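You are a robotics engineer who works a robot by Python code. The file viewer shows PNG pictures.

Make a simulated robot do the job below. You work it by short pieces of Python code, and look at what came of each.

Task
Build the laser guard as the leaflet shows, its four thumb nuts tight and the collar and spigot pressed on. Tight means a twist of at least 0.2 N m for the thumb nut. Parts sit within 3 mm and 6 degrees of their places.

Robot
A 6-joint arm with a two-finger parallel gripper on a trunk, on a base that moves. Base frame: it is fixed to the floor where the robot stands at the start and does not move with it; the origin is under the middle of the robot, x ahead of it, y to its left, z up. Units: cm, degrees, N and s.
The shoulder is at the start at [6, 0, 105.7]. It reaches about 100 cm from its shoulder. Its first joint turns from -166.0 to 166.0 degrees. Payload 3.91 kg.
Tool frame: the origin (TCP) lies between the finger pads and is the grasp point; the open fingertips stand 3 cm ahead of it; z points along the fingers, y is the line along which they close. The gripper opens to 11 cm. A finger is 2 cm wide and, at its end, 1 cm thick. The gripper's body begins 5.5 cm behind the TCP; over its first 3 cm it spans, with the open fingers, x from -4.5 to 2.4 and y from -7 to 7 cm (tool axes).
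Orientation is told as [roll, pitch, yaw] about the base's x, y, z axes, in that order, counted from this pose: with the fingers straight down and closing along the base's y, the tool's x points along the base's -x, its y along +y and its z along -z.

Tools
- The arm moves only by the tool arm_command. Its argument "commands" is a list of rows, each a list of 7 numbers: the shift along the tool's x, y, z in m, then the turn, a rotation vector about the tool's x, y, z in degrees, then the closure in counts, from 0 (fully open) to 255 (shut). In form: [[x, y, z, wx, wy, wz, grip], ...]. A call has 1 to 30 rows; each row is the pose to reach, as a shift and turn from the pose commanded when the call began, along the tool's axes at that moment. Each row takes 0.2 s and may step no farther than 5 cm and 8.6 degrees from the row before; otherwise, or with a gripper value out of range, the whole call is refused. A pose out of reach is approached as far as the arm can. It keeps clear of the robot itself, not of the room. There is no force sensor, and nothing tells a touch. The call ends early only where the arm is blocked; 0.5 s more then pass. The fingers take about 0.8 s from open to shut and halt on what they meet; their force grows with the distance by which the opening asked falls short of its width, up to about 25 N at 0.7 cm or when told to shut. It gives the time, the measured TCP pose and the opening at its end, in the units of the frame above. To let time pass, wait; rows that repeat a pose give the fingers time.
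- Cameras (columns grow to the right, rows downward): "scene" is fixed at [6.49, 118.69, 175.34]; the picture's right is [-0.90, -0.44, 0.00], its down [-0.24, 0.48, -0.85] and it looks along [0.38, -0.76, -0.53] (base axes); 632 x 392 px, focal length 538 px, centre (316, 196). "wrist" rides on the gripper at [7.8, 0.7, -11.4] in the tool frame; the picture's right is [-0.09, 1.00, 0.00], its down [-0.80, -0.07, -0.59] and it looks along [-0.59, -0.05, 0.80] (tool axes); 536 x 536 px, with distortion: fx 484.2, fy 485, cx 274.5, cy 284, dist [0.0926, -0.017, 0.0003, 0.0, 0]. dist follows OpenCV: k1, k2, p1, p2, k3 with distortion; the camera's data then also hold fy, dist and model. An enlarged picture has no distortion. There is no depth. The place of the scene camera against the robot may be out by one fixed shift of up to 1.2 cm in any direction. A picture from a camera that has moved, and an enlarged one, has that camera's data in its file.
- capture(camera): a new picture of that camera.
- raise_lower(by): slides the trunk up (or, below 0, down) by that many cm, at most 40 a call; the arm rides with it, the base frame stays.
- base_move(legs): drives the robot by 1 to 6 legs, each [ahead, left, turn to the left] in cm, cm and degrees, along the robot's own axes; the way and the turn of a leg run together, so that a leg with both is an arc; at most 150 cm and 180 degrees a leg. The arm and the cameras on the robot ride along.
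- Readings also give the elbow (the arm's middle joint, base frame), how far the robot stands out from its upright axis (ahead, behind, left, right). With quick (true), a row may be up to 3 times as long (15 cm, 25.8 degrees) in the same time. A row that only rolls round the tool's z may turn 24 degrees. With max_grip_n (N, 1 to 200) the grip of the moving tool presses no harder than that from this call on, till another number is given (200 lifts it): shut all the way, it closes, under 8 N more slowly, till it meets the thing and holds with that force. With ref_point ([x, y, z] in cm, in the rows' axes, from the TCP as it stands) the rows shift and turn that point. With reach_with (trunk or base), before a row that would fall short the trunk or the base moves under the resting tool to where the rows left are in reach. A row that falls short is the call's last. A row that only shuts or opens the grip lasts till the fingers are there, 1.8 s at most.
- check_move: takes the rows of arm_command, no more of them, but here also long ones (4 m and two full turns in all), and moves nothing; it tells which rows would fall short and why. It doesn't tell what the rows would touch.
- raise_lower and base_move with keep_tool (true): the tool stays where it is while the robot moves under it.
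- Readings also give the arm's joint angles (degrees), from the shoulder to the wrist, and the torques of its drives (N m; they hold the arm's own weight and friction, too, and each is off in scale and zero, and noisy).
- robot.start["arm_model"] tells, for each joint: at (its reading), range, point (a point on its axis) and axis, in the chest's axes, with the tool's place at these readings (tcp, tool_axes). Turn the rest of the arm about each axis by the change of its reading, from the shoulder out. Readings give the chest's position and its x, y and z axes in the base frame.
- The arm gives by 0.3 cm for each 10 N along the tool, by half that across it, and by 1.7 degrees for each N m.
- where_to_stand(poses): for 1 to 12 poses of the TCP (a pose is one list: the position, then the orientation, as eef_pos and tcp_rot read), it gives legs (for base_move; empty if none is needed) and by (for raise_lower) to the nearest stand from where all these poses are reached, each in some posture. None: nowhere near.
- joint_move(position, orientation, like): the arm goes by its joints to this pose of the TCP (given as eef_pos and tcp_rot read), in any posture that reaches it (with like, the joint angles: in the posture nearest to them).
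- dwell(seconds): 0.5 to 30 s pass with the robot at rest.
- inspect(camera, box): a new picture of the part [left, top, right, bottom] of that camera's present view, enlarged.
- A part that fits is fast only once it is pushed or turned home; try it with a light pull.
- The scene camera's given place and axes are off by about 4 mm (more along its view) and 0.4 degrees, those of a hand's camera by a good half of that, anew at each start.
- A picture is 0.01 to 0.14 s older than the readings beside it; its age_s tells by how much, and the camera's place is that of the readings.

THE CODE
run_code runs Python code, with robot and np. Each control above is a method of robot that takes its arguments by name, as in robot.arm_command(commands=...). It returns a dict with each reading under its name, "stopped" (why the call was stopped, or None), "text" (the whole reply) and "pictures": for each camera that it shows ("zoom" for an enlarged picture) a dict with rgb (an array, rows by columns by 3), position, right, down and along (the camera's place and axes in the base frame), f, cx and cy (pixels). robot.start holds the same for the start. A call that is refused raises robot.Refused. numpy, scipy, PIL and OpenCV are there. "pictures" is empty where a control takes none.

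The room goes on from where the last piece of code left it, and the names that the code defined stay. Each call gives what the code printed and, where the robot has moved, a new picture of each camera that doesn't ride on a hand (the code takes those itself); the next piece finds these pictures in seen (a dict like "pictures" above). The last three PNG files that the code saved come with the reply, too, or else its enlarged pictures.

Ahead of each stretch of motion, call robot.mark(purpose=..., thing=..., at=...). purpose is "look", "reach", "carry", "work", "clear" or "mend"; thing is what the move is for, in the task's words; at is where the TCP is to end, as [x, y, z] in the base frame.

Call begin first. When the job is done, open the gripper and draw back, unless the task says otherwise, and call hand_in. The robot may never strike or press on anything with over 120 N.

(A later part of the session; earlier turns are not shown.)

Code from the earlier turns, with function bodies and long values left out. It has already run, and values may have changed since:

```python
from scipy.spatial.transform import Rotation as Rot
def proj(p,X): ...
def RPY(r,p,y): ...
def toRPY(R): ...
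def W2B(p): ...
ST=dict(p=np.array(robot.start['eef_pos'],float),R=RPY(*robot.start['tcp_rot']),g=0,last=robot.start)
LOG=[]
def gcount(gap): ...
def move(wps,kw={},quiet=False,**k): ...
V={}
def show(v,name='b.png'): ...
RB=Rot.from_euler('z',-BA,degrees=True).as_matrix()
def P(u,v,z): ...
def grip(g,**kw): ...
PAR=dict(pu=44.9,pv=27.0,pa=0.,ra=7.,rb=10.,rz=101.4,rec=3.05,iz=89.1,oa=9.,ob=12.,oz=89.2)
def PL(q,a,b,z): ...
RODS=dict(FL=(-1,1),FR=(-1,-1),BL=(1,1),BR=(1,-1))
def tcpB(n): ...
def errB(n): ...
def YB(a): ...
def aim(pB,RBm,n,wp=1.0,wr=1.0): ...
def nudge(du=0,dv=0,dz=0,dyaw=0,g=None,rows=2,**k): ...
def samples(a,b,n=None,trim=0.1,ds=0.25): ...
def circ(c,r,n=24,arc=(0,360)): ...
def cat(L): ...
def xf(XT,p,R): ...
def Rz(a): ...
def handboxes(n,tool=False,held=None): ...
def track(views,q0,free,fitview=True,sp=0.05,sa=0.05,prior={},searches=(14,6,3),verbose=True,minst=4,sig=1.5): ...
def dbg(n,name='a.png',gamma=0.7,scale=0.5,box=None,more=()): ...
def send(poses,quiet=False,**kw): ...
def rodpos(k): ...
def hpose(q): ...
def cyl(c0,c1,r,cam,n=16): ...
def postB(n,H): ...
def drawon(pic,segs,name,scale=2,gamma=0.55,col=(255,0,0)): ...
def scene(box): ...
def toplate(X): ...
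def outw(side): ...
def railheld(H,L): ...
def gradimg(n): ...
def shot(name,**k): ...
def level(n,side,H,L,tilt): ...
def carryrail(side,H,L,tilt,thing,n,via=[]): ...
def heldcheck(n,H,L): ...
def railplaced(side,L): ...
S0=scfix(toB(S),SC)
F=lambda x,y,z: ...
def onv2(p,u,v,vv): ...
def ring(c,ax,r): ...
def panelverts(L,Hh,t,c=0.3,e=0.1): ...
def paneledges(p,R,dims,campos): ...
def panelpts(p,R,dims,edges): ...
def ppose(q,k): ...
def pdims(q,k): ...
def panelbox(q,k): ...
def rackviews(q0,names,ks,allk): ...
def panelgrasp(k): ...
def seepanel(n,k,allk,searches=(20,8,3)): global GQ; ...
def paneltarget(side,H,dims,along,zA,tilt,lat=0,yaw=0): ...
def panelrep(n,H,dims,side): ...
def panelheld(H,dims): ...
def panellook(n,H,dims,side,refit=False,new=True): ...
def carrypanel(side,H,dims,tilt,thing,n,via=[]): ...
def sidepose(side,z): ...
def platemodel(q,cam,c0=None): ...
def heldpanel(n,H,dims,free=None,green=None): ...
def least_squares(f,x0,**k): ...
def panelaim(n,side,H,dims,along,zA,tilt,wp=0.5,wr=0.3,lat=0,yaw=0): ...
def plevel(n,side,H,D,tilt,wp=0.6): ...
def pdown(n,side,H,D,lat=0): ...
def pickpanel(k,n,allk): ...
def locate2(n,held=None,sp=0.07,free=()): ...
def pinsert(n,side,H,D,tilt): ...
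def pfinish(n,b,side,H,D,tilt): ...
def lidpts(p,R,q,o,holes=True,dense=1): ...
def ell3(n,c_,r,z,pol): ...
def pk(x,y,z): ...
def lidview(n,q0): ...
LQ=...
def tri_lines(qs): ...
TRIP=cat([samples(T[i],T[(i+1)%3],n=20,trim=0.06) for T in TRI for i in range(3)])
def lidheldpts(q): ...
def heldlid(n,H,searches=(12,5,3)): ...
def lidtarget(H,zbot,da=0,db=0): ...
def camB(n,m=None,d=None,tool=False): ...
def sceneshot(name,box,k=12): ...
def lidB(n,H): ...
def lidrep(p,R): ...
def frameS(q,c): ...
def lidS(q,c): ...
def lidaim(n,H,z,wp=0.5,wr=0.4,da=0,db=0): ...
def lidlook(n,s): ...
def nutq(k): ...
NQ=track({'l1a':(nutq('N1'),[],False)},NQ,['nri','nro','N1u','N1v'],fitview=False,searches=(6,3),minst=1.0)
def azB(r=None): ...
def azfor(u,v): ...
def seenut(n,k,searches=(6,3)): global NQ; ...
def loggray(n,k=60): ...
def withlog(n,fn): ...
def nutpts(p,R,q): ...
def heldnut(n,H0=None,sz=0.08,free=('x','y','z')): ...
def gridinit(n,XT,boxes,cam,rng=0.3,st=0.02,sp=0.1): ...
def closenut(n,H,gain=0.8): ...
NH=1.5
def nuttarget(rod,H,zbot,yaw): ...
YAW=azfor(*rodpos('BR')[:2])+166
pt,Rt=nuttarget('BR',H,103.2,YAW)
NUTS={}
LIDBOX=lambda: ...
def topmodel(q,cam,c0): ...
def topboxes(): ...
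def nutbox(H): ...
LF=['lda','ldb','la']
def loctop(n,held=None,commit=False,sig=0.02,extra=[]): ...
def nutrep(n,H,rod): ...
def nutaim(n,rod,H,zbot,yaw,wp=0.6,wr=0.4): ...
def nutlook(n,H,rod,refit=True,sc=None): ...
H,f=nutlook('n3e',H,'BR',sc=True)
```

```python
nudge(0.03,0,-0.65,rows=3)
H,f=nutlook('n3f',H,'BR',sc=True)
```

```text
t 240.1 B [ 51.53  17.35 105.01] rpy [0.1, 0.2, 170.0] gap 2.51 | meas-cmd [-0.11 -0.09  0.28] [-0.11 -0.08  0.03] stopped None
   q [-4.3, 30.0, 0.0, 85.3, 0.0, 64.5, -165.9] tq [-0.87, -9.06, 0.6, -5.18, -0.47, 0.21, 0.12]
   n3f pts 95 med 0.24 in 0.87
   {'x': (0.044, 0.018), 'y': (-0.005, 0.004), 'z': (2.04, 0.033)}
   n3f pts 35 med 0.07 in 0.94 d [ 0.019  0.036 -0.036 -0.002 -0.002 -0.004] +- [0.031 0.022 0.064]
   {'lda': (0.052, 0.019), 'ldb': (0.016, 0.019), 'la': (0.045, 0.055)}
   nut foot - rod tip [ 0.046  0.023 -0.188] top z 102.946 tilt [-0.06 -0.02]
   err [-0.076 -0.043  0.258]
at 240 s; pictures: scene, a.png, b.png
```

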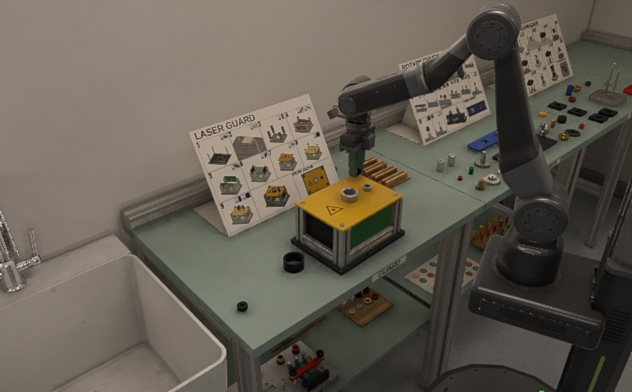

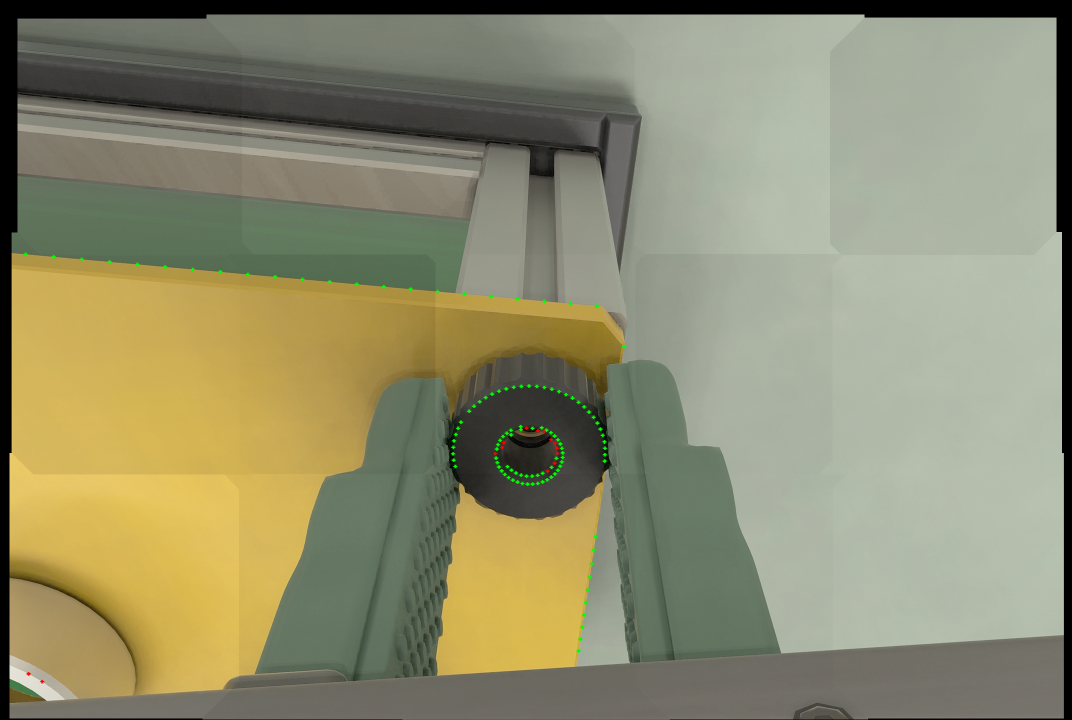

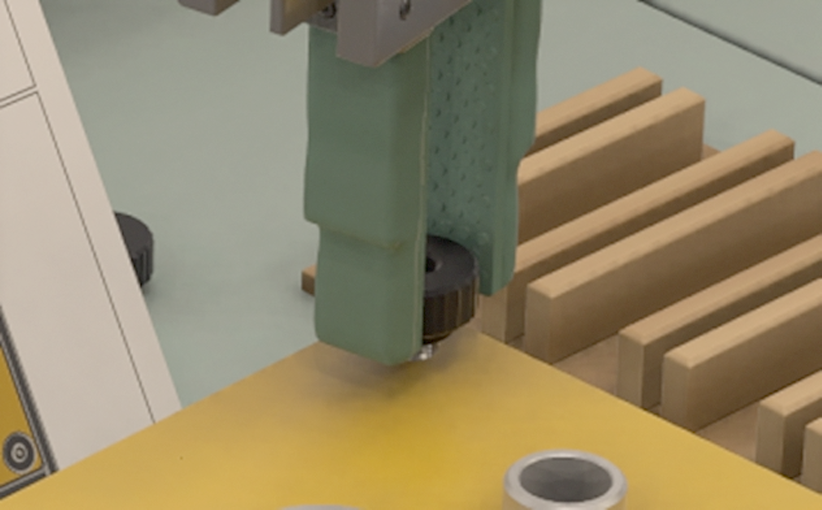

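```python
def turnrows(delta,pend,g=None,step=22,p0=None,yaw0=None):
    p0=ST['p'] if p0 is None else p0;yaw0=toRPY(ST['R'])[2] if yaw0 is None else yaw0;g=ST['g'] if g is None else g
    N=int(np.ceil(abs(delta)/step+0.9));w=np.ones(N);w[0]=0.6;w[-1]=0.5;s=np.cumsum(w)/w.sum()
    return [(p0+(pend-p0)*x,RPY(0,0,yaw0+delta*x),g) for x in s]
def j7(): return ST['last']['joint angles'][6]
robot.mark(purpose='work',thing='first thumb nut',at=(ST['p']-[0,0,0.5]).tolist())
t=rodpos('BR');pend=P(t[0]+0.03,t[1]+0.02,ST['p'][2]-0.05)
send(turnrows(-(166-j7()),pend),quick=True)
H,f=nutlook('n3g',H,'BR',sc=True)
```

```text
t 243.7 B [ 51.58  17.55 104.87] rpy [-0.2, -0.1, -162.1] gap 2.51 | meas-cmd [-0.01  0.14  0.19] [ 0.09  0.2  -0.17] stopped None
   q [-4.2, 30.1, 0.0, 85.4, 0.1, 64.5, 166.1] tq [-0.89, -9.73, 0.37, -3.94, -0.52, 0.7, 0.06]
   n3g pts 94 med 0.32 in 0.85
   {'x': (0.056, 0.016), 'y': (-0.003, 0.003), 'z': (2.021, 0.029)}
   n3g pts 46 med 0.66 in 0.65 d [-0.066 -0.095 -0.09   0.009 -0.001  0.026] +- [0.023 0.021 0.016]
   {'lda': (0.059, 0.019), 'ldb': (0.027, 0.019), 'la': (0.01, 0.078)}
   nut foot - rod tip [-0.046 -0.044 -0.428] top z 102.707 tilt [ 0.07 -0.03]
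   err [-0.114 -0.104  0.049]
at 244 s; pictures: scene, a.png, b.png
```

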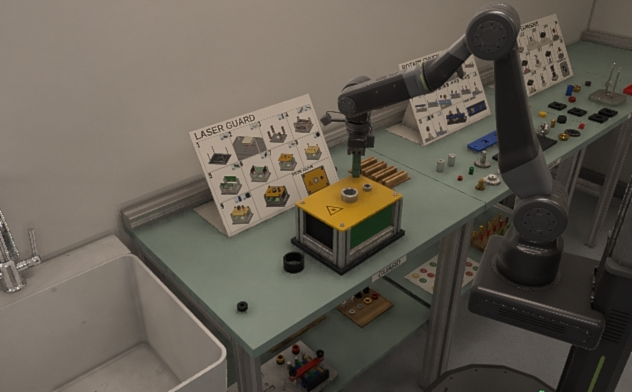

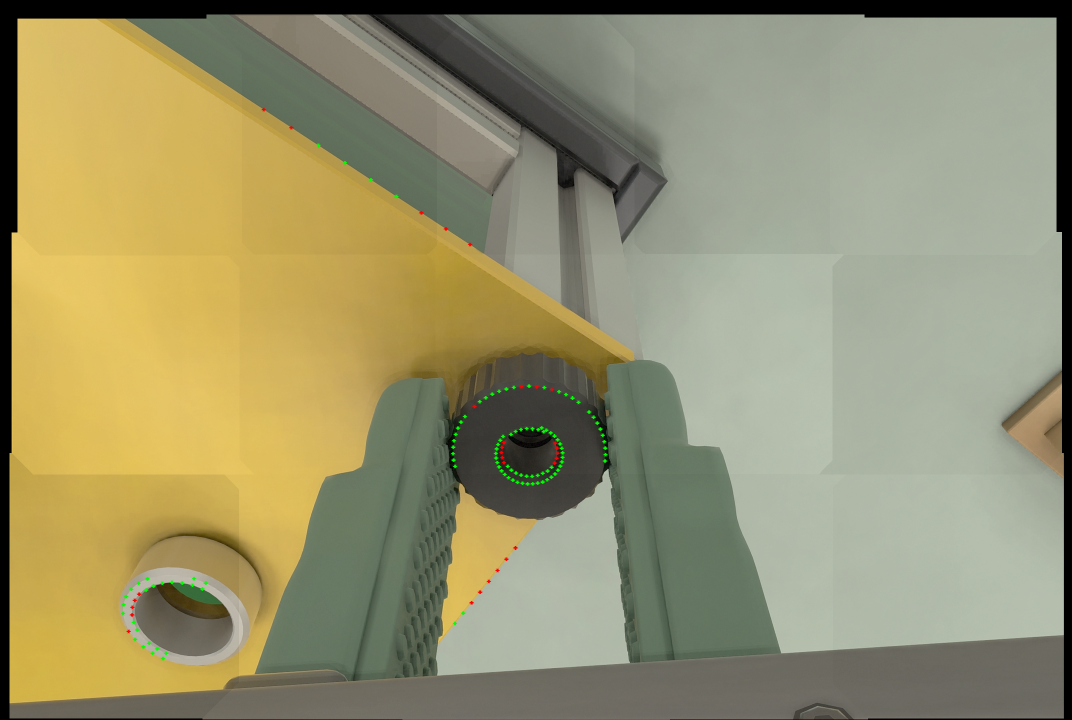

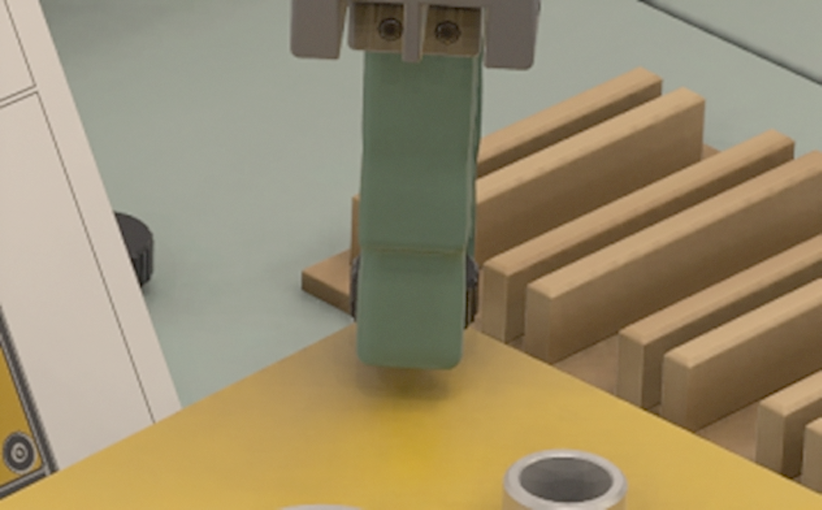

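```python
import inspect as _i
print(ST['p'],W2B(ST['p']),ST['g'])
print({k:v for k,v in ST['last'].items() if k not in ('pictures',)})
```

```text
[ 54.39095271  -2.61769656 104.67826667] [ 51.59614955  17.40877431 104.67826667] 255.0
{'stopped': None, 'text': "time: 243.7\neef_pos: [54.43, -2.48, 104.87]\ntcp_rot: [-0.2, -0.1, -162.1]\nfinger_gap: 2.51\njoint angles: [-4.2, 30.1, 0.0, 85.4, 0.1, 64.5, 166.1]\njoint torques: [-0.89, -9.73, 0.37, -3.94, -0.52, 0.7, 0.06]\nelbow: [23.55, 1.84, 145.37]\njoints allow a turn about the tool's z of: [0.0, -330.0]\ntrunk travel left (down, up): [-47.2, 6.8]\nrobot x, y, heading: [0.31, 0.54, -0.3]\nstands out: [64.2, 28.0, 28.0, 28.0]\nchest position: [0.38, 0.62, 105.7]\nchest axes: [[1.0, -0.004, -0.0011], [0.004, 1.0, -0.0001], [0.0011, 0.0001, 1.0]]", 'time': 243.7, 'eef_pos': [54.43, -2.48, 104.87], 'tcp_rot': [-0.2, -0.1, -162.1], 'finger_gap': 2.51, 'joint angles': [-4.2, 30.1, 0.0, 85.4, 0.1, 64.5, 166.1], 'joint torques': [-0.89, -9.73, 0.37, -3.94, -0.52, 0.7, 0.06], 'elbow': [23.55, 1.84, 145.37], "joints allow a turn about the tool's z of": [0.0, -330.0], 'trunk travel left (down, up)': [-47.2, 6.8], 'robot x, y, heading': [0.31, 0.54, -0.3], 'stands out': [64.2, 28.0, 28.0, 28.0], 'chest position': [0.38, 0.62, 105.7], 'chest axes': [[1.0, -0.004, -0.0011], [0.004, 1.0, -0.0001], [0.0011, 0.0001, 1.0]]}
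at 244 s; pictures: none, as the robot has not moved
```

```python
robot.mark(purpose='work',thing='thumb nut',at=ST['p'].tolist())
grip(gcount(3.8),quiet=True)
r=send(turnrows(331,ST['p'].copy()),quick=True)
shot('nb2'); print(tcpB('nb2')[0]); show('nb2') if False else None
print(H)
import PIL.Image as I
print(V['nb2'].keys())
```

```text
t 247.8 B [ 51.65  17.24 104.77] rpy [0.2, -0.1, 169.3] gap 3.77 | meas-cmd [ 0.05 -0.16  0.09] [-0.21  0.06  0.23] stopped None
   q [-4.2, 30.2, 0.0, 85.5, -0.2, 64.4, -165.2] tq [-0.71, -10.38, 0.84, -6.37, -0.78, 0.17, 0.06]
[ 51.57985431  17.22408523 104.71581705]
{'x': np.float64(0.056178793231567145), 'y': np.float64(-0.003441076705067105), 'z': np.float64(2.020879722265213), 'rx': 0, 'ry': 0, 'rz': 0}
dict_keys(['raw', 'read', 'cmd', 'big'])
at 248 s; pictures: scene, 2078_zoom.png, 2079_zoom.png, 2080_zoom.png
```

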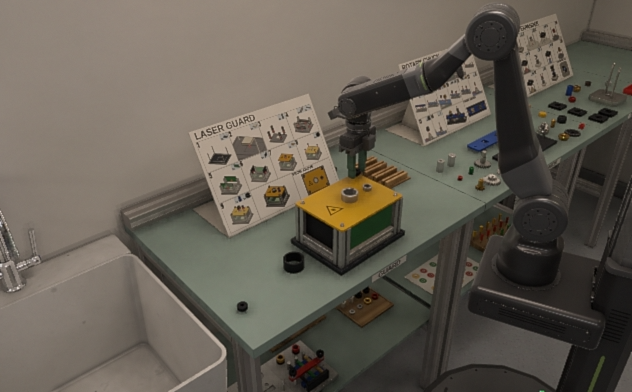

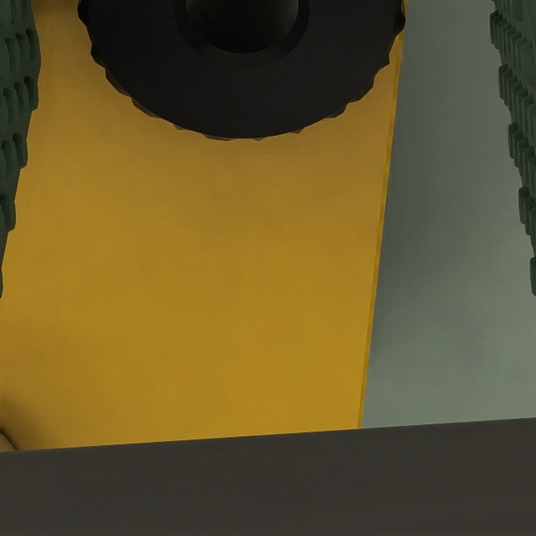

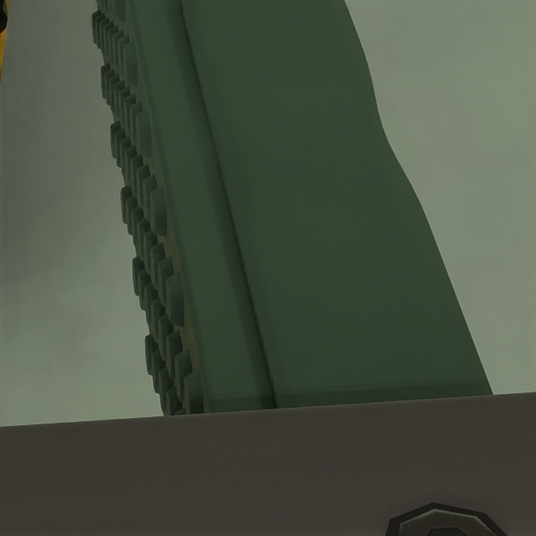

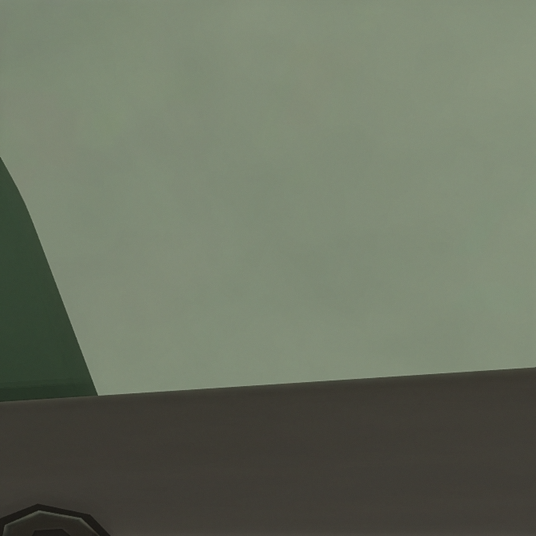

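```python
Hn=heldnut('nb2',H,sz=0.1);m=[V['nb2']['dbg']]
print(Hn)
loctop('nb2',nutbox(Hn));nutrep('nb2',Hn,'BR');print(errB('nb2'));dbg('nb2',gamma=0.6,more=m)
```

```text
nb2 pts 98 med 0.4 in 0.93
   {'x': (0.078, 0.026), 'y': (-0.096, 0.005), 'z': (1.933, 0.048)}
{'x': np.float64(0.07803367754547093), 'y': np.float64(-0.09628022446260402), 'z': np.float64(1.9334340363373879), 'rx': 0, 'ry': 0, 'rz': 0}
   nb2 pts 12 med 1.21 in 0.5 d [ 0.033  0.139 -0.03   0.004 -0.002 -0.01 ] +- [0.032 0.023 0.065]
   {'lda': (0.051, 0.019), 'ldb': (0.008, 0.019), 'la': (0.039, 0.079)}
   nut foot - rod tip [ 0.103  0.069 -0.383] top z 102.751 tilt [0.03 0.23]
(array([ 0.01623309, -0.04584105,  0.0070882 ]), array([[ 0.99999289, -0.00373184,  0.00054163],
       [ 0.00372962,  0.99998486,  0.00404654],
       [-0.00055672, -0.00404449,  0.99999167]]))
at 248 s; pictures: a.png
```

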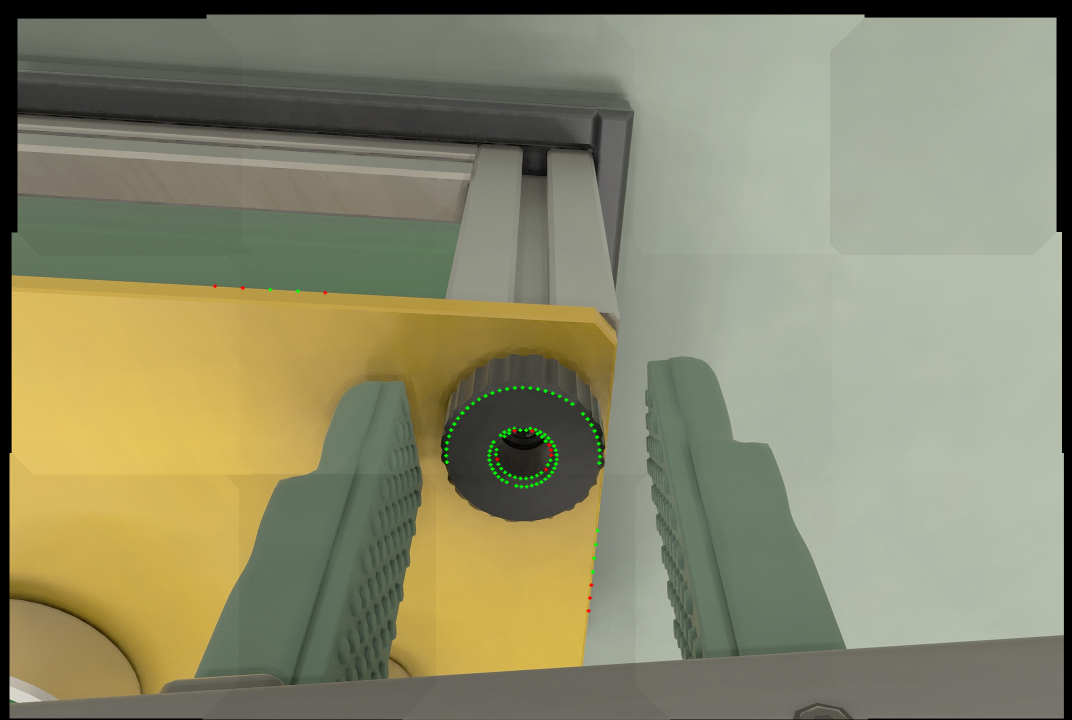

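```python
def stroke(dz=-0.115,back=True,gap=3.8,lim=165.5):
    r=grip(255,quiet=True);assert 2.3<r['finger_gap']<2.8,r['finger_gap']
    r=send(turnrows(-(lim-j7()),ST['p']+[0,0,dz]),quick=True)
    if back and r['stopped'] is None and abs(r['joint torques'][6])<0.2:
        grip(gcount(gap),quiet=True)
        r2=send(turnrows(j7()+lim,ST['p'].copy()),quick=True)
    return r
r=stroke()
shot('nb3');Hn=heldnut('nb3',Hn,sz=0.15);print(tcpB('nb3')[0],postB('nb3',Hn)[0],postB('nb2',dict(Hn,x=0.078,y=-0.096,z=1.933))[0]);dbg('nb3',gamma=0.6)
```

```text
t 252.5 B [ 51.51  17.46 104.64] rpy [0.0, 0.0, -161.4] gap 2.44 | meas-cmd [-0.09  0.05  0.08] [ 0.    0.   -0.37] stopped None
   q [-4.3, 30.2, 0.0, 85.6, -0.1, 64.2, 165.5] tq [-1.57, -11.38, 0.46, -6.17, -0.65, 0.38, 0.02]
t 256.8 B [ 51.48  17.36 104.65] rpy [0.1, -0.2, 170.2] gap 3.86 | meas-cmd [-0.12 -0.05  0.09] [-0.14  0.18  0.23] stopped None
   q [-4.3, 30.3, 0.0, 85.4, -0.2, 64.4, -166.0] tq [-1.32, -11.22, 0.58, -6.24, -0.71, 0.16, 0.09]
   nb3 pts 96 med 0.31 in 0.91
   {'x': (0.047, 0.027), 'y': (-0.08, 0.005), 'z': (1.932, 0.048)}
[ 51.48047387  17.38307006 104.69559391] [ 51.5061238   17.46336054 102.76357856] [ 51.6701865   17.46390632 102.75189885]
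at 257 s; pictures: scene, a.png
```

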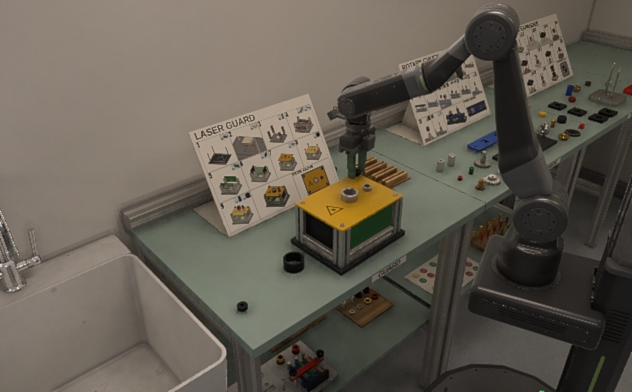

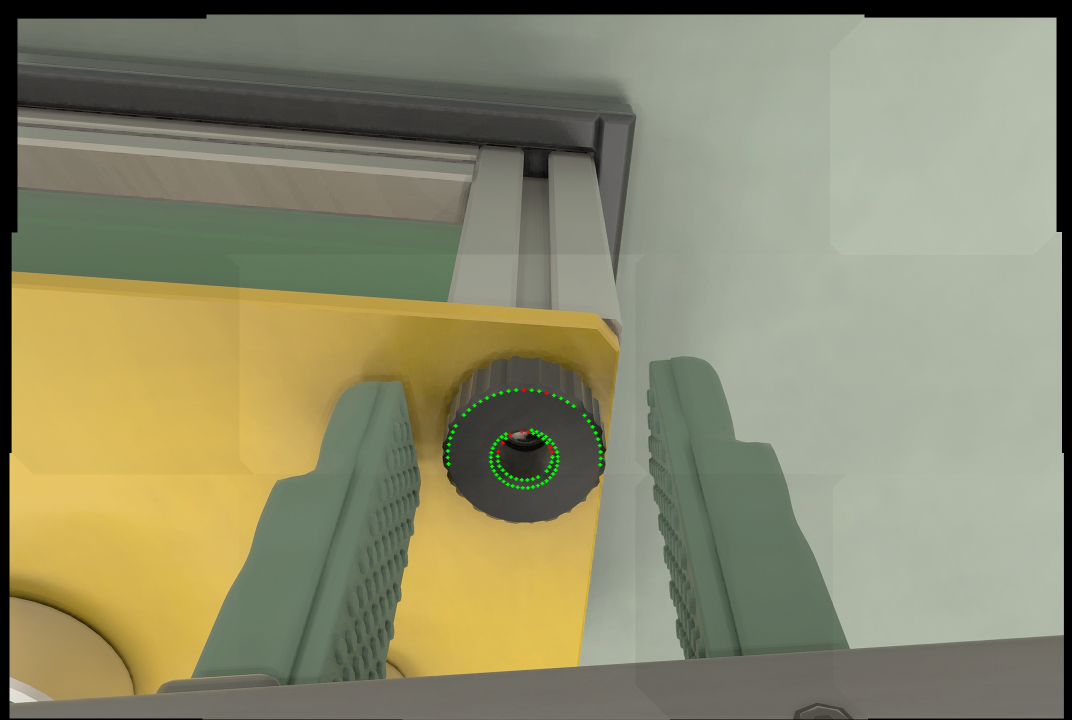

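```python
r=stroke()
if abs(r['joint torques'][6])<0.2: r=stroke()
shot('nb4');Hn=heldnut('nb4',Hn,sz=0.15);print(tcpB('nb4')[0],postB('nb4',Hn)[0]);dbg('nb4',gamma=0.6)
c=proj(S0,rodpos('BR'))[0];Zs=scene([c[0]-30,c[1]-22,c[0]+30,c[1]+15]);drawon(Zs,[],'b.png',gamma=0.6,scale=1.3)
```

```text
t 261.4 B [ 51.58  17.42 104.36] rpy [0.0, 0.0, -161.0] gap 2.49 | meas-cmd [-0.02  0.01 -0.09] [0.   0.   0.03] stopped None
   q [-4.2, 30.3, 0.0, 85.7, 0.0, 63.9, 164.9] tq [0.33, -11.1, 0.62, -5.0, -0.98, 1.46, 0.04]
t 266.2 B [ 51.55  17.31 104.58] rpy [0.1, -0.1, 169.6] gap 3.86 | meas-cmd [-0.05 -0.1   0.13] [-0.12  0.08  0.23] stopped None
   q [-4.2, 30.3, 0.0, 85.4, -0.1, 64.4, -165.6] tq [-0.73, -10.6, 0.53, -6.48, -0.82, 0.15, 0.08]
t 270.5 B [ 51.43  17.46 104.51] rpy [0.1, -0.2, -161.5] gap 2.49 | meas-cmd [-0.17  0.05  0.18] [-0.21  0.09 -0.27] stopped None
   q [-4.3, 30.4, 0.0, 85.6, -0.1, 64.1, 165.6] tq [-0.82, -11.24, 0.66, -6.43, -0.98, 0.09, -0.01]
t 275.0 B [ 51.46  17.35 104.42] rpy [0.3, -0.3, 170.0] gap 3.8 | meas-cmd [-0.14 -0.06  0.09] [-0.35  0.24  0.13] stopped None
   q [-4.4, 30.4, 0.0, 85.8, -0.3, 64.1, -165.7] tq [-1.1, -11.23, 0.51, -6.45, -0.74, 0.15, 0.09]
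   nb4 pts 90 med 0.36 in 0.81
   {'x': (0.202, 0.028), 'y': (-0.051, 0.005), 'z': (1.935, 0.051)}
[ 51.42662773  17.37545676 104.44054869] [ 51.60632047  17.45321738 102.50414866]
at 275 s; pictures: scene, a.png, b.png
```

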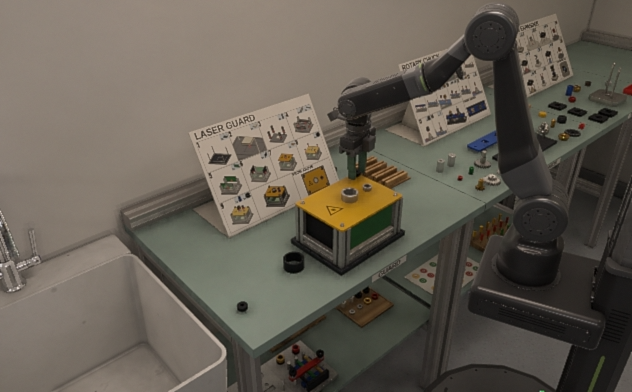

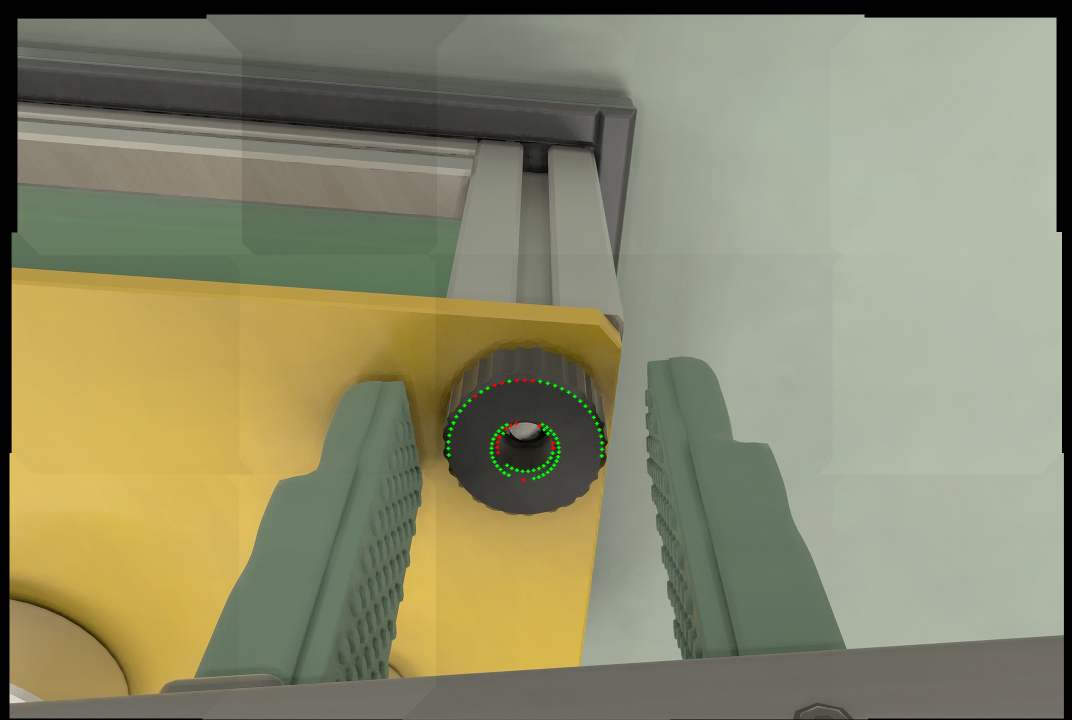

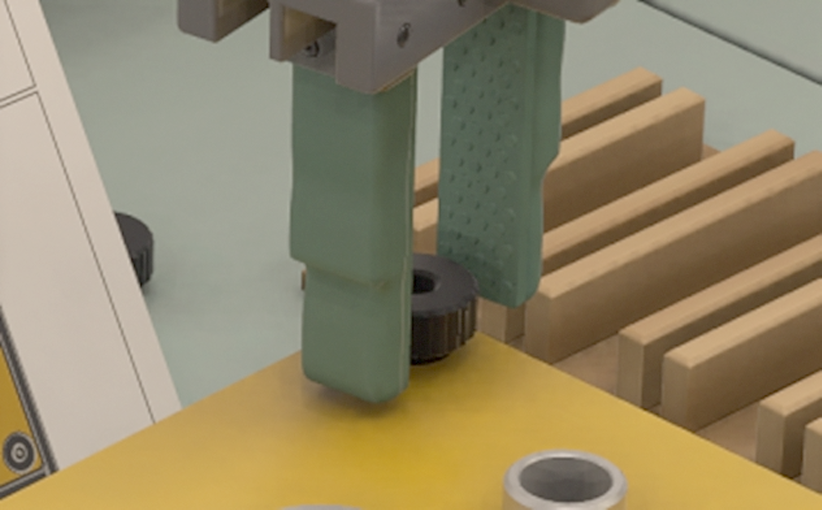

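```python
r=stroke(back=False)
print(r['joint torques'][6])
```

```text
t 280.0 B [ 51.45  17.36 104.46] rpy [0.0, -0.1, -161.2] gap 2.45 | meas-cmd [-0.14 -0.05  0.24] [-0.06  0.08  0.03] stopped None
   q [-4.2, 30.4, 0.0, 85.8, 0.0, 63.8, 165.1] tq [0.93, -11.49, 0.42, -5.82, -1.39, 0.36, 0.05]
0.05
at 280 s; pictures: scene
```

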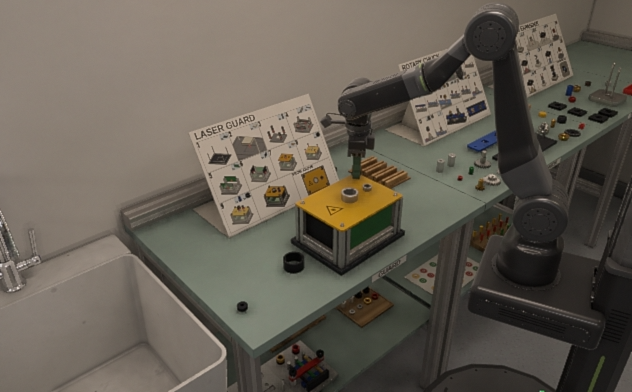

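```python
grip(gcount(3.8),quiet=True)
r2=send(turnrows(j7()+165.5,ST['p'].copy()),quick=True)
shot('nb5');Hn=heldnut('nb5',Hn,sz=0.15);print(tcpB('nb5')[0],postB('nb5',Hn)[0])
from PIL import Image
ims=[]
for n in ['nb2','nb3','nb4','nb5']:
    b=V[n]['big']['rgb'] if isinstance(V[n]['big'],dict) else V[n]['big']
    ims.append(b[660:1100,840:1260])
im=np.hstack(ims);im=(255*(im/255.)**0.5).astype(np.uint8);Image.fromarray(im).save('a.png')
```

```text
t 285.2 B [ 51.52  17.26 104.19] rpy [-0.1, -0.1, 169.6] gap 3.77 | meas-cmd [-0.08 -0.15 -0.03] [0.08 0.12 0.23] stopped None
   q [-4.1, 30.5, 0.0, 85.9, 0.2, 63.6, -165.6] tq [-1.18, -11.19, 0.43, -6.07, -0.66, -0.01, 0.08]
   nb5 pts 95 med 0.54 in 0.82
   {'x': (0.126, 0.028), 'y': (-0.048, 0.005), 'z': (1.786, 0.051)}
[ 51.47491813  17.32993381 104.23225931] [ 51.58445388  17.40421637 102.44564442]
at 285 s; pictures: scene, a.png
```

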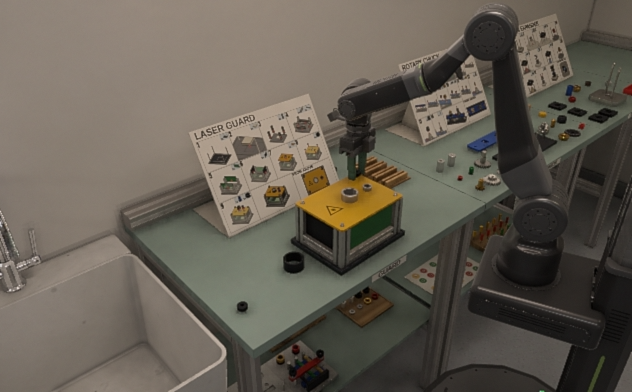

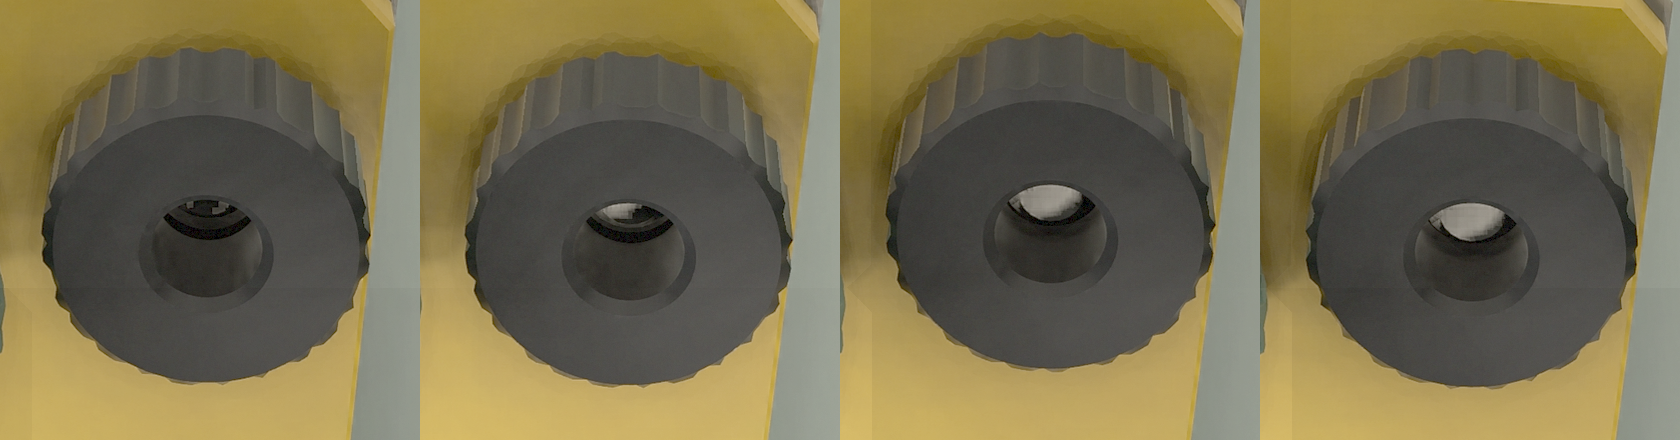

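```python
import cv2
ims=[]
HS={'nb2':(0.078,-0.096,1.933),'nb3':(0.047,-0.08,1.932),'nb4':(0.202,-0.051,1.935),'nb5':(0.126,-0.048,1.786)}
for n in HS:
    b=V[n]['big']['rgb'] if isinstance(V[n]['big'],dict) else V[n]['big']
    c=proj(camB(n,tool=True),np.array([HS[n]],float))[0]
    print(n,c)
    x,y=int(round(c[0])),int(round(c[1]))
    ims.append(cv2.resize(b[y-80:y+80,x-75:x+75],None,fx=3,fy=3,interpolation=cv2.INTER_CUBIC))
    col=b[y-70:y+70,x-4:x+5].astype(float).mean((1,2))
    print(np.round(col[::2]).astype(int))
im=np.hstack(ims);im=(255*(im/255.)**0.45).astype(np.uint8);Image.fromarray(im).save('a.png')
```

```text
nb2 [1046.54671608  914.95903583]
[18 19 18 20 20 14 12 10  1  3  4  3  2  3  4  1  1  4  4  3  3  2  2  1
  1  2  1  1  9  8  9  9  9  9  9  9  9  9  9  8  9  8  8  8  8  8  8  8
  8  8  8  8  8  8  8  8 16 20 20 21 21 21 20 20 23 23 24 24 24 23]
nb3 [1048.9939675   918.30431129]
[22 22 22 21 20 20 16 11 82 67 55 39 26 26 21 19  6  5 12 14  4  5  1  1
  2  1  1  1  7  9  9 10 10 10 10 10 11 11 11 11 11 11 10 10 10 11  9  9
  9  9 10 10 11 10 11 10 17 24 23 23 23 23 24 23 29 27 27 26 26 26]
nb4 [1050.63489497  900.52849812]
[18 18 18 18 20 12  9 76 85 81 83 83 82 81 84 85 87 86 83 77 65 51 41 12
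 10  1  2  1  3  3  3  2  3  5  5  6  8  7  8  8  8  8  8  8  8  8  7  8
  8  8  8  8  9  8  8  9 18 20 21 21 22 21 21 22 22 23 24 24 23 24]
nb5 [1051.68230017  918.6349227 ]
[20 19 19 19 17 17 16 56 87 76 79 82 82 78 81 83 82 85 85 83 81 70 68 53
 23 28  4  3  4  4  3  3  3  5  6  6  7  9  9  9  9 10 10  9  9  9  9  9
  9  9 10 10 10 10 10 10 17 21 21 21 21 21 21 21 23 22 23 23 23 24]
at 285 s; pictures: a.png
```

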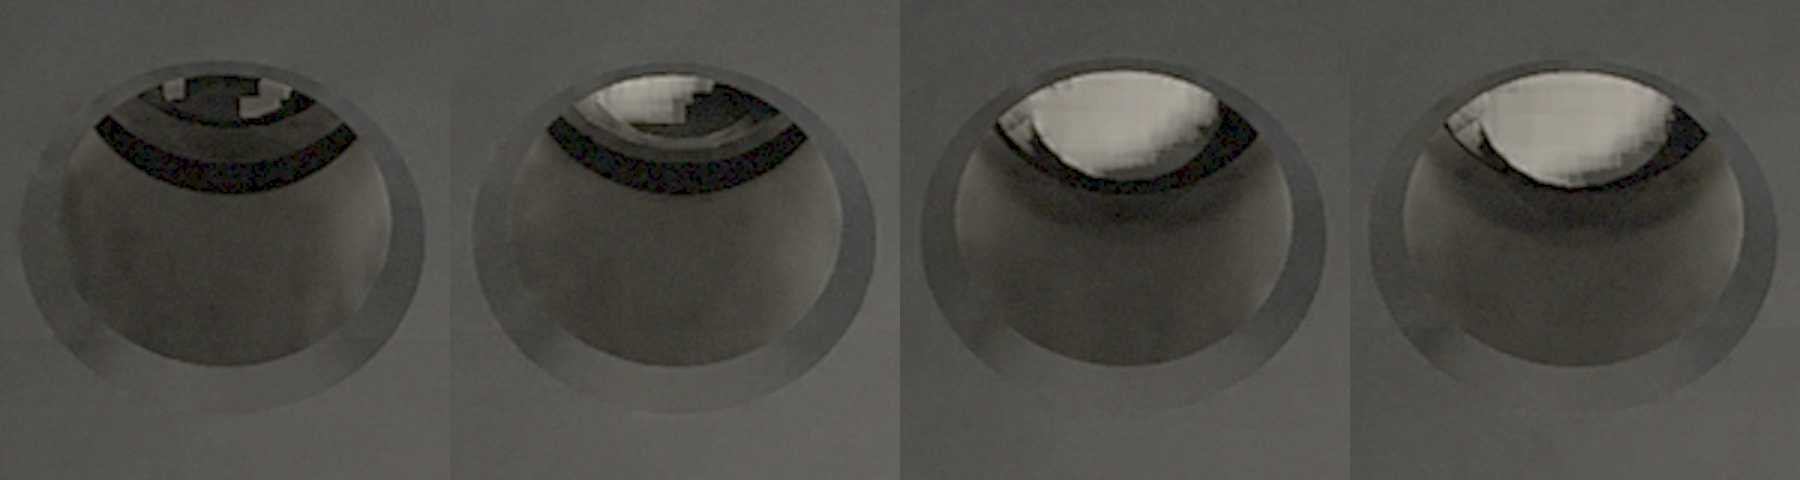

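```python
r=grip(255);shot('nb6')
r=send(turnrows(-37,ST['p'].copy(),step=12));shot('nb7')
print([robot.capture(camera='wrist')['joint torques'][6] for i in range(4)])
ims=[]
for n in ['nb6','nb7']:
    b=V[n]['big']['rgb'] if isinstance(V[n]['big'],dict) else V[n]['big']
    ims.append(cv2.resize(b[660:1100,840:1280],None,fx=2,fy=2,interpolation=cv2.INTER_CUBIC))
im=np.hstack(ims);im=(255*(im/255.)**0.45).astype(np.uint8);Image.fromarray(im).save('a.png')
```

```text
t 286.0 B [ 51.52  17.44 104.2 ] rpy [-0.2, -0.2, 169.5] gap 2.49 | meas-cmd [-0.08  0.03 -0.02] [0.16 0.23 0.13] stopped None
   q [-4.2, 30.4, 0.0, 85.9, 0.2, 63.7, -165.6] tq [-0.73, -10.1, 0.45, -5.78, -0.92, 0.03, 0.11]
t 287.3 B [ 51.47  17.45 104.18] rpy [-0.1, -0.1, 132.5] gap 2.48 | meas-cmd [-0.13  0.04 -0.04] [0.13 0.05 0.13] stopped None
   q [-4.2, 30.5, 0.0, 85.9, 0.2, 63.5, -128.6] tq [0.09, -10.47, 0.36, -5.1, -0.89, 0.47, 0.26]
Traceback (most recent call last):
  File "code135", line 3, in <module>
    print([robot.capture(camera='wrist')['joint torques'][6] for i in range(4)])
           ~~~~~~~~~~~~~~~~~~~~~~~~~~~~~^^^^^^^^^^^^^^^^^
KeyError: 'joint torques'
at 287 s; pictures: scene, 2182_zoom.png, 2183_zoom.png, 2184_zoom.png
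```

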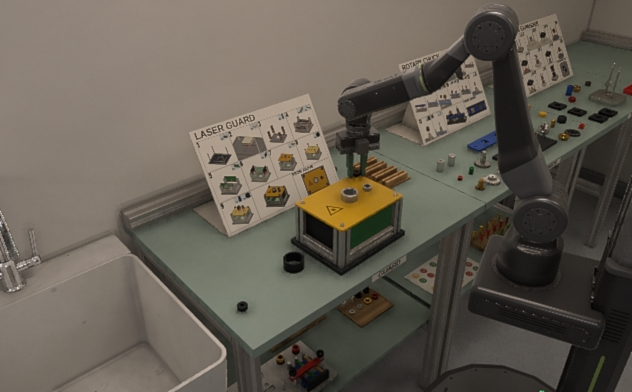

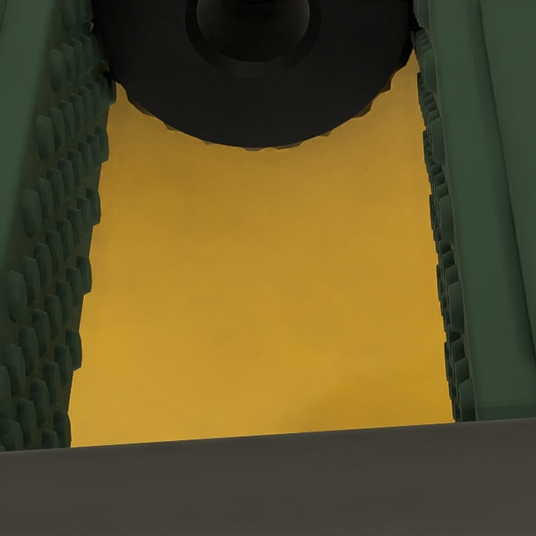

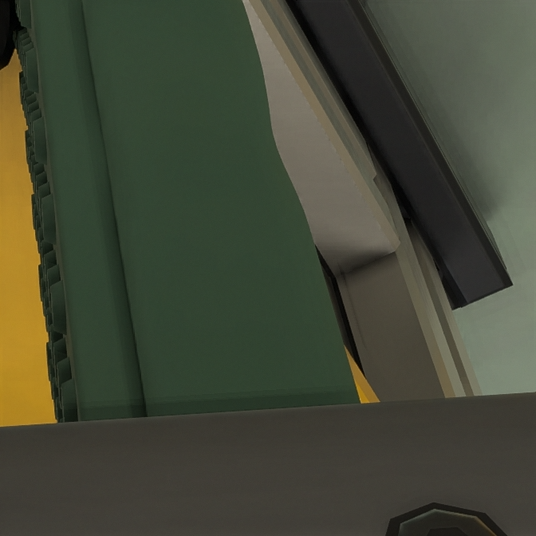

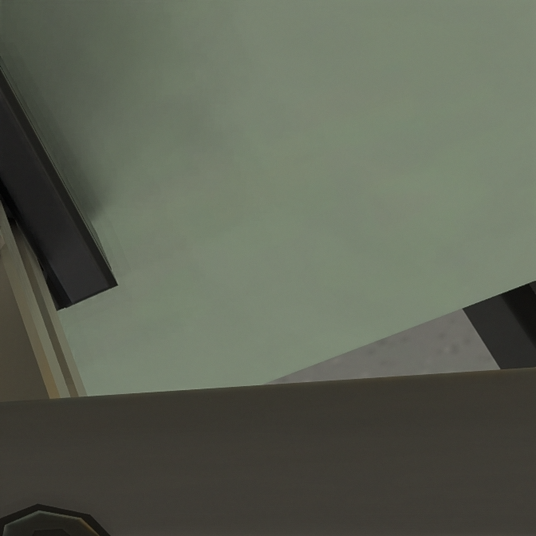

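```python
ims=[]
for n in ['nb6','nb7']:
    b=V[n]['big']['rgb'] if isinstance(V[n]['big'],dict) else V[n]['big']
    ims.append(cv2.resize(b[660:1100,840:1280],None,fx=2,fy=2,interpolation=cv2.INTER_CUBIC))
im=np.hstack(ims);im=(255*(im/255.)**0.45).astype(np.uint8);Image.fromarray(im).save('a.png')
c=proj(S0,rodpos('BR'))[0];Zs=scene([c[0]-30,c[1]-22,c[0]+30,c[1]+15]);drawon(Zs,[],'b.png',gamma=0.6,scale=2)
print([ (l.get('r',{}) or {}).get('joint torques',[None]*7)[6] for l in LOG[-30:]]); print(LOG[-1].keys())
```

```text
[0.02, 0.04, 0.12, 0.08, 0.07, 0.08, 0.09, 0.03, 0.12, 0.06, 0.03, 0.06, 0.09, 0.02, 0.03, 0.09, 0.07, 0.04, 0.08, 0.08, 0.09, -0.01, 0.11, 0.09, 0.04, 0.05, 0.09, 0.08, 0.11, 0.26]
dict_keys(['p', 'R', 'g', 'r', 'path'])
at 287 s; pictures: a.png, b.png
```

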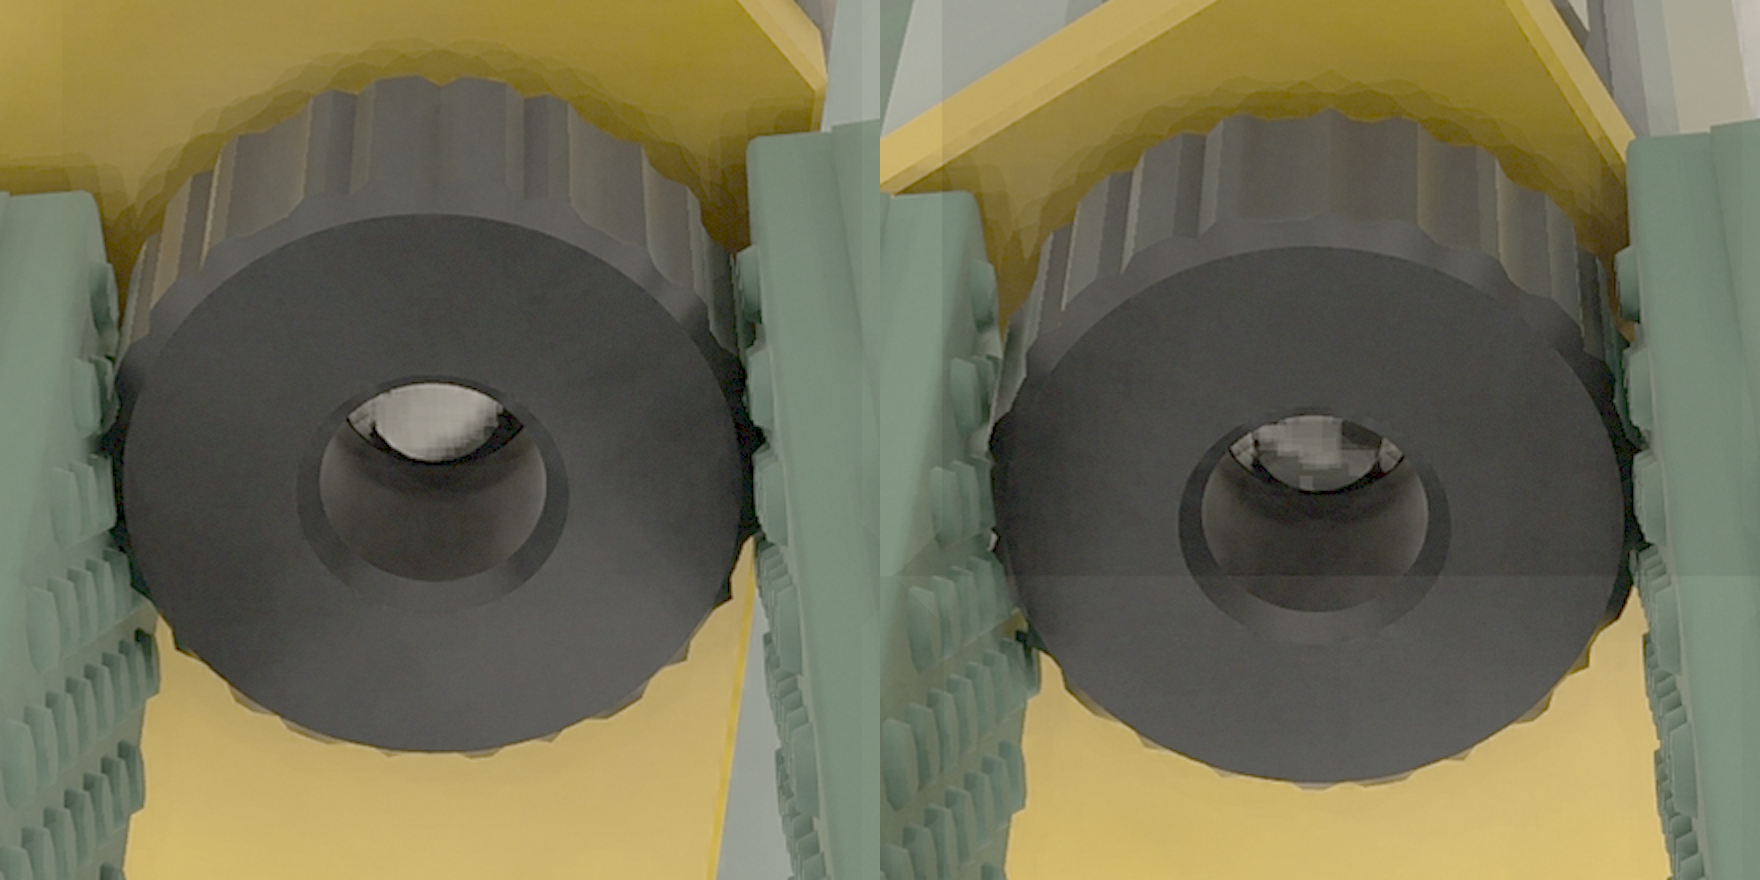

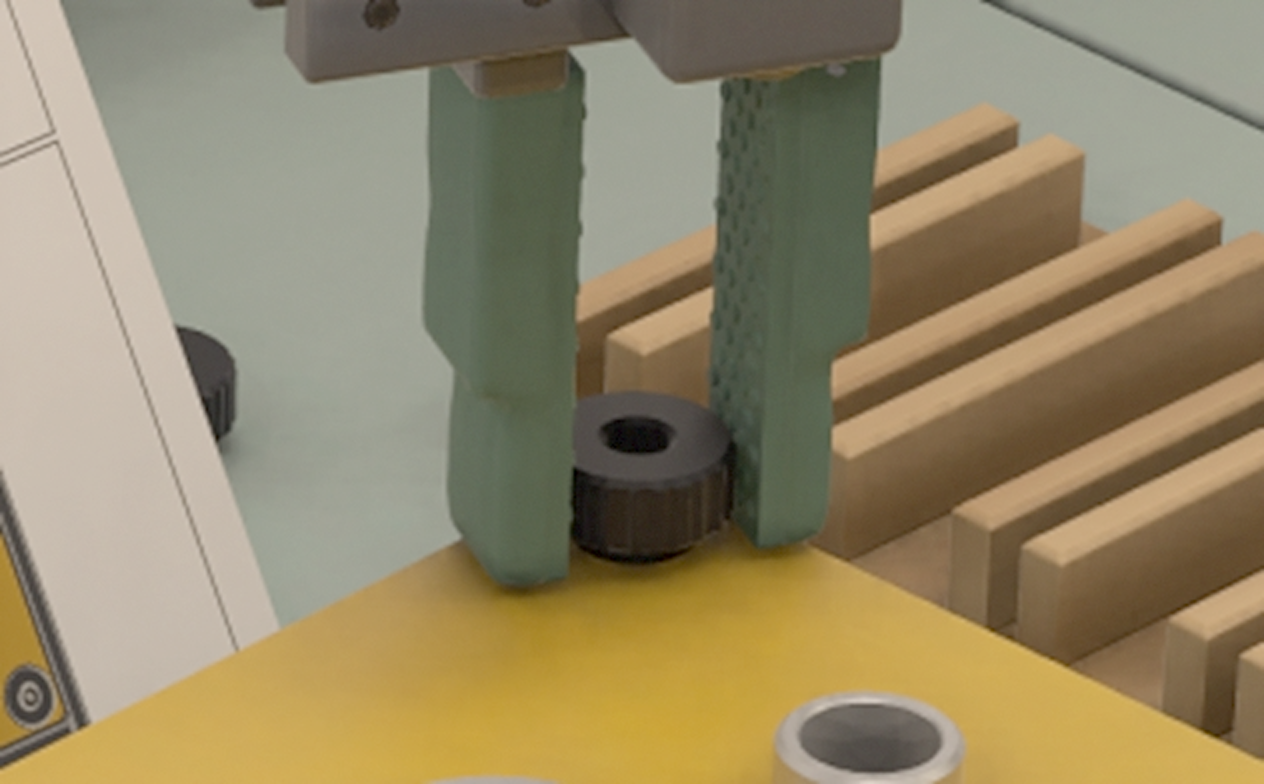

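```python
print({k:(round(float(v),3) if np.isscalar(v) else v) for k,v in PAR.items()})
print({k:round(float(v),3) for k,v in NQ.items()})
```

```text
{'pu': 44.415, 'pv': 27.281, 'pa': 0.873, 'ra': 7.0, 'rb': 10.0, 'rz': 101.634, 'rec': 3.0, 'iz': 89.656, 'oa': 9.5, 'ob': 12.5, 'oz': 89.461, 'r1u': 46.0, 'r1v': 51.414, 'r1z': 90.664, 'r2u': 48.726, 'r2v': 51.264, 'r2z': 90.678, 'r3u': 53.062, 'r3v': 54.845, 'r3z': 90.655, 'r4u': 55.934, 'r4v': 55.358, 'r4z': 90.666, 'tAu': 76.732, 'tAv': 56.259, 'tAz': 88.717, 'tBu': 82.426, 'tBv': 55.988, 'tBz': 88.73, 'tCu': 82.707, 'tCv': 61.64, 'tCz': 88.717, 'tDu': 77.017, 'tDv': 61.917, 'tDz': 88.718, 'fz': 89.3, 'bz': 87.75, 'tz': 100.3, 'ta': 0.0, 'tb': 0.0, 'th': 2.8, 'tt': 90.55, 'ryB': 0.0, 'ryF': 0.0, 'ryL': 0.0, 'ryR': 0.0, 'lda': 0.054, 'ldb': 0.019, 'la': 0.045, 'lz': 100.8}
{'nz': 89.3, 'nri': 0.525, 'nro': 1.195, 'N1u': 42.075, 'N1v': 64.099, 'N2u': 59.51, 'N2v': 25.633, 'N3u': 57.768, 'N3v': 9.753, 'N4u': 74.327, 'N4v': 3.794, 'nrb': 0.43}
at 287 s; pictures: none, as the robot has not moved
```

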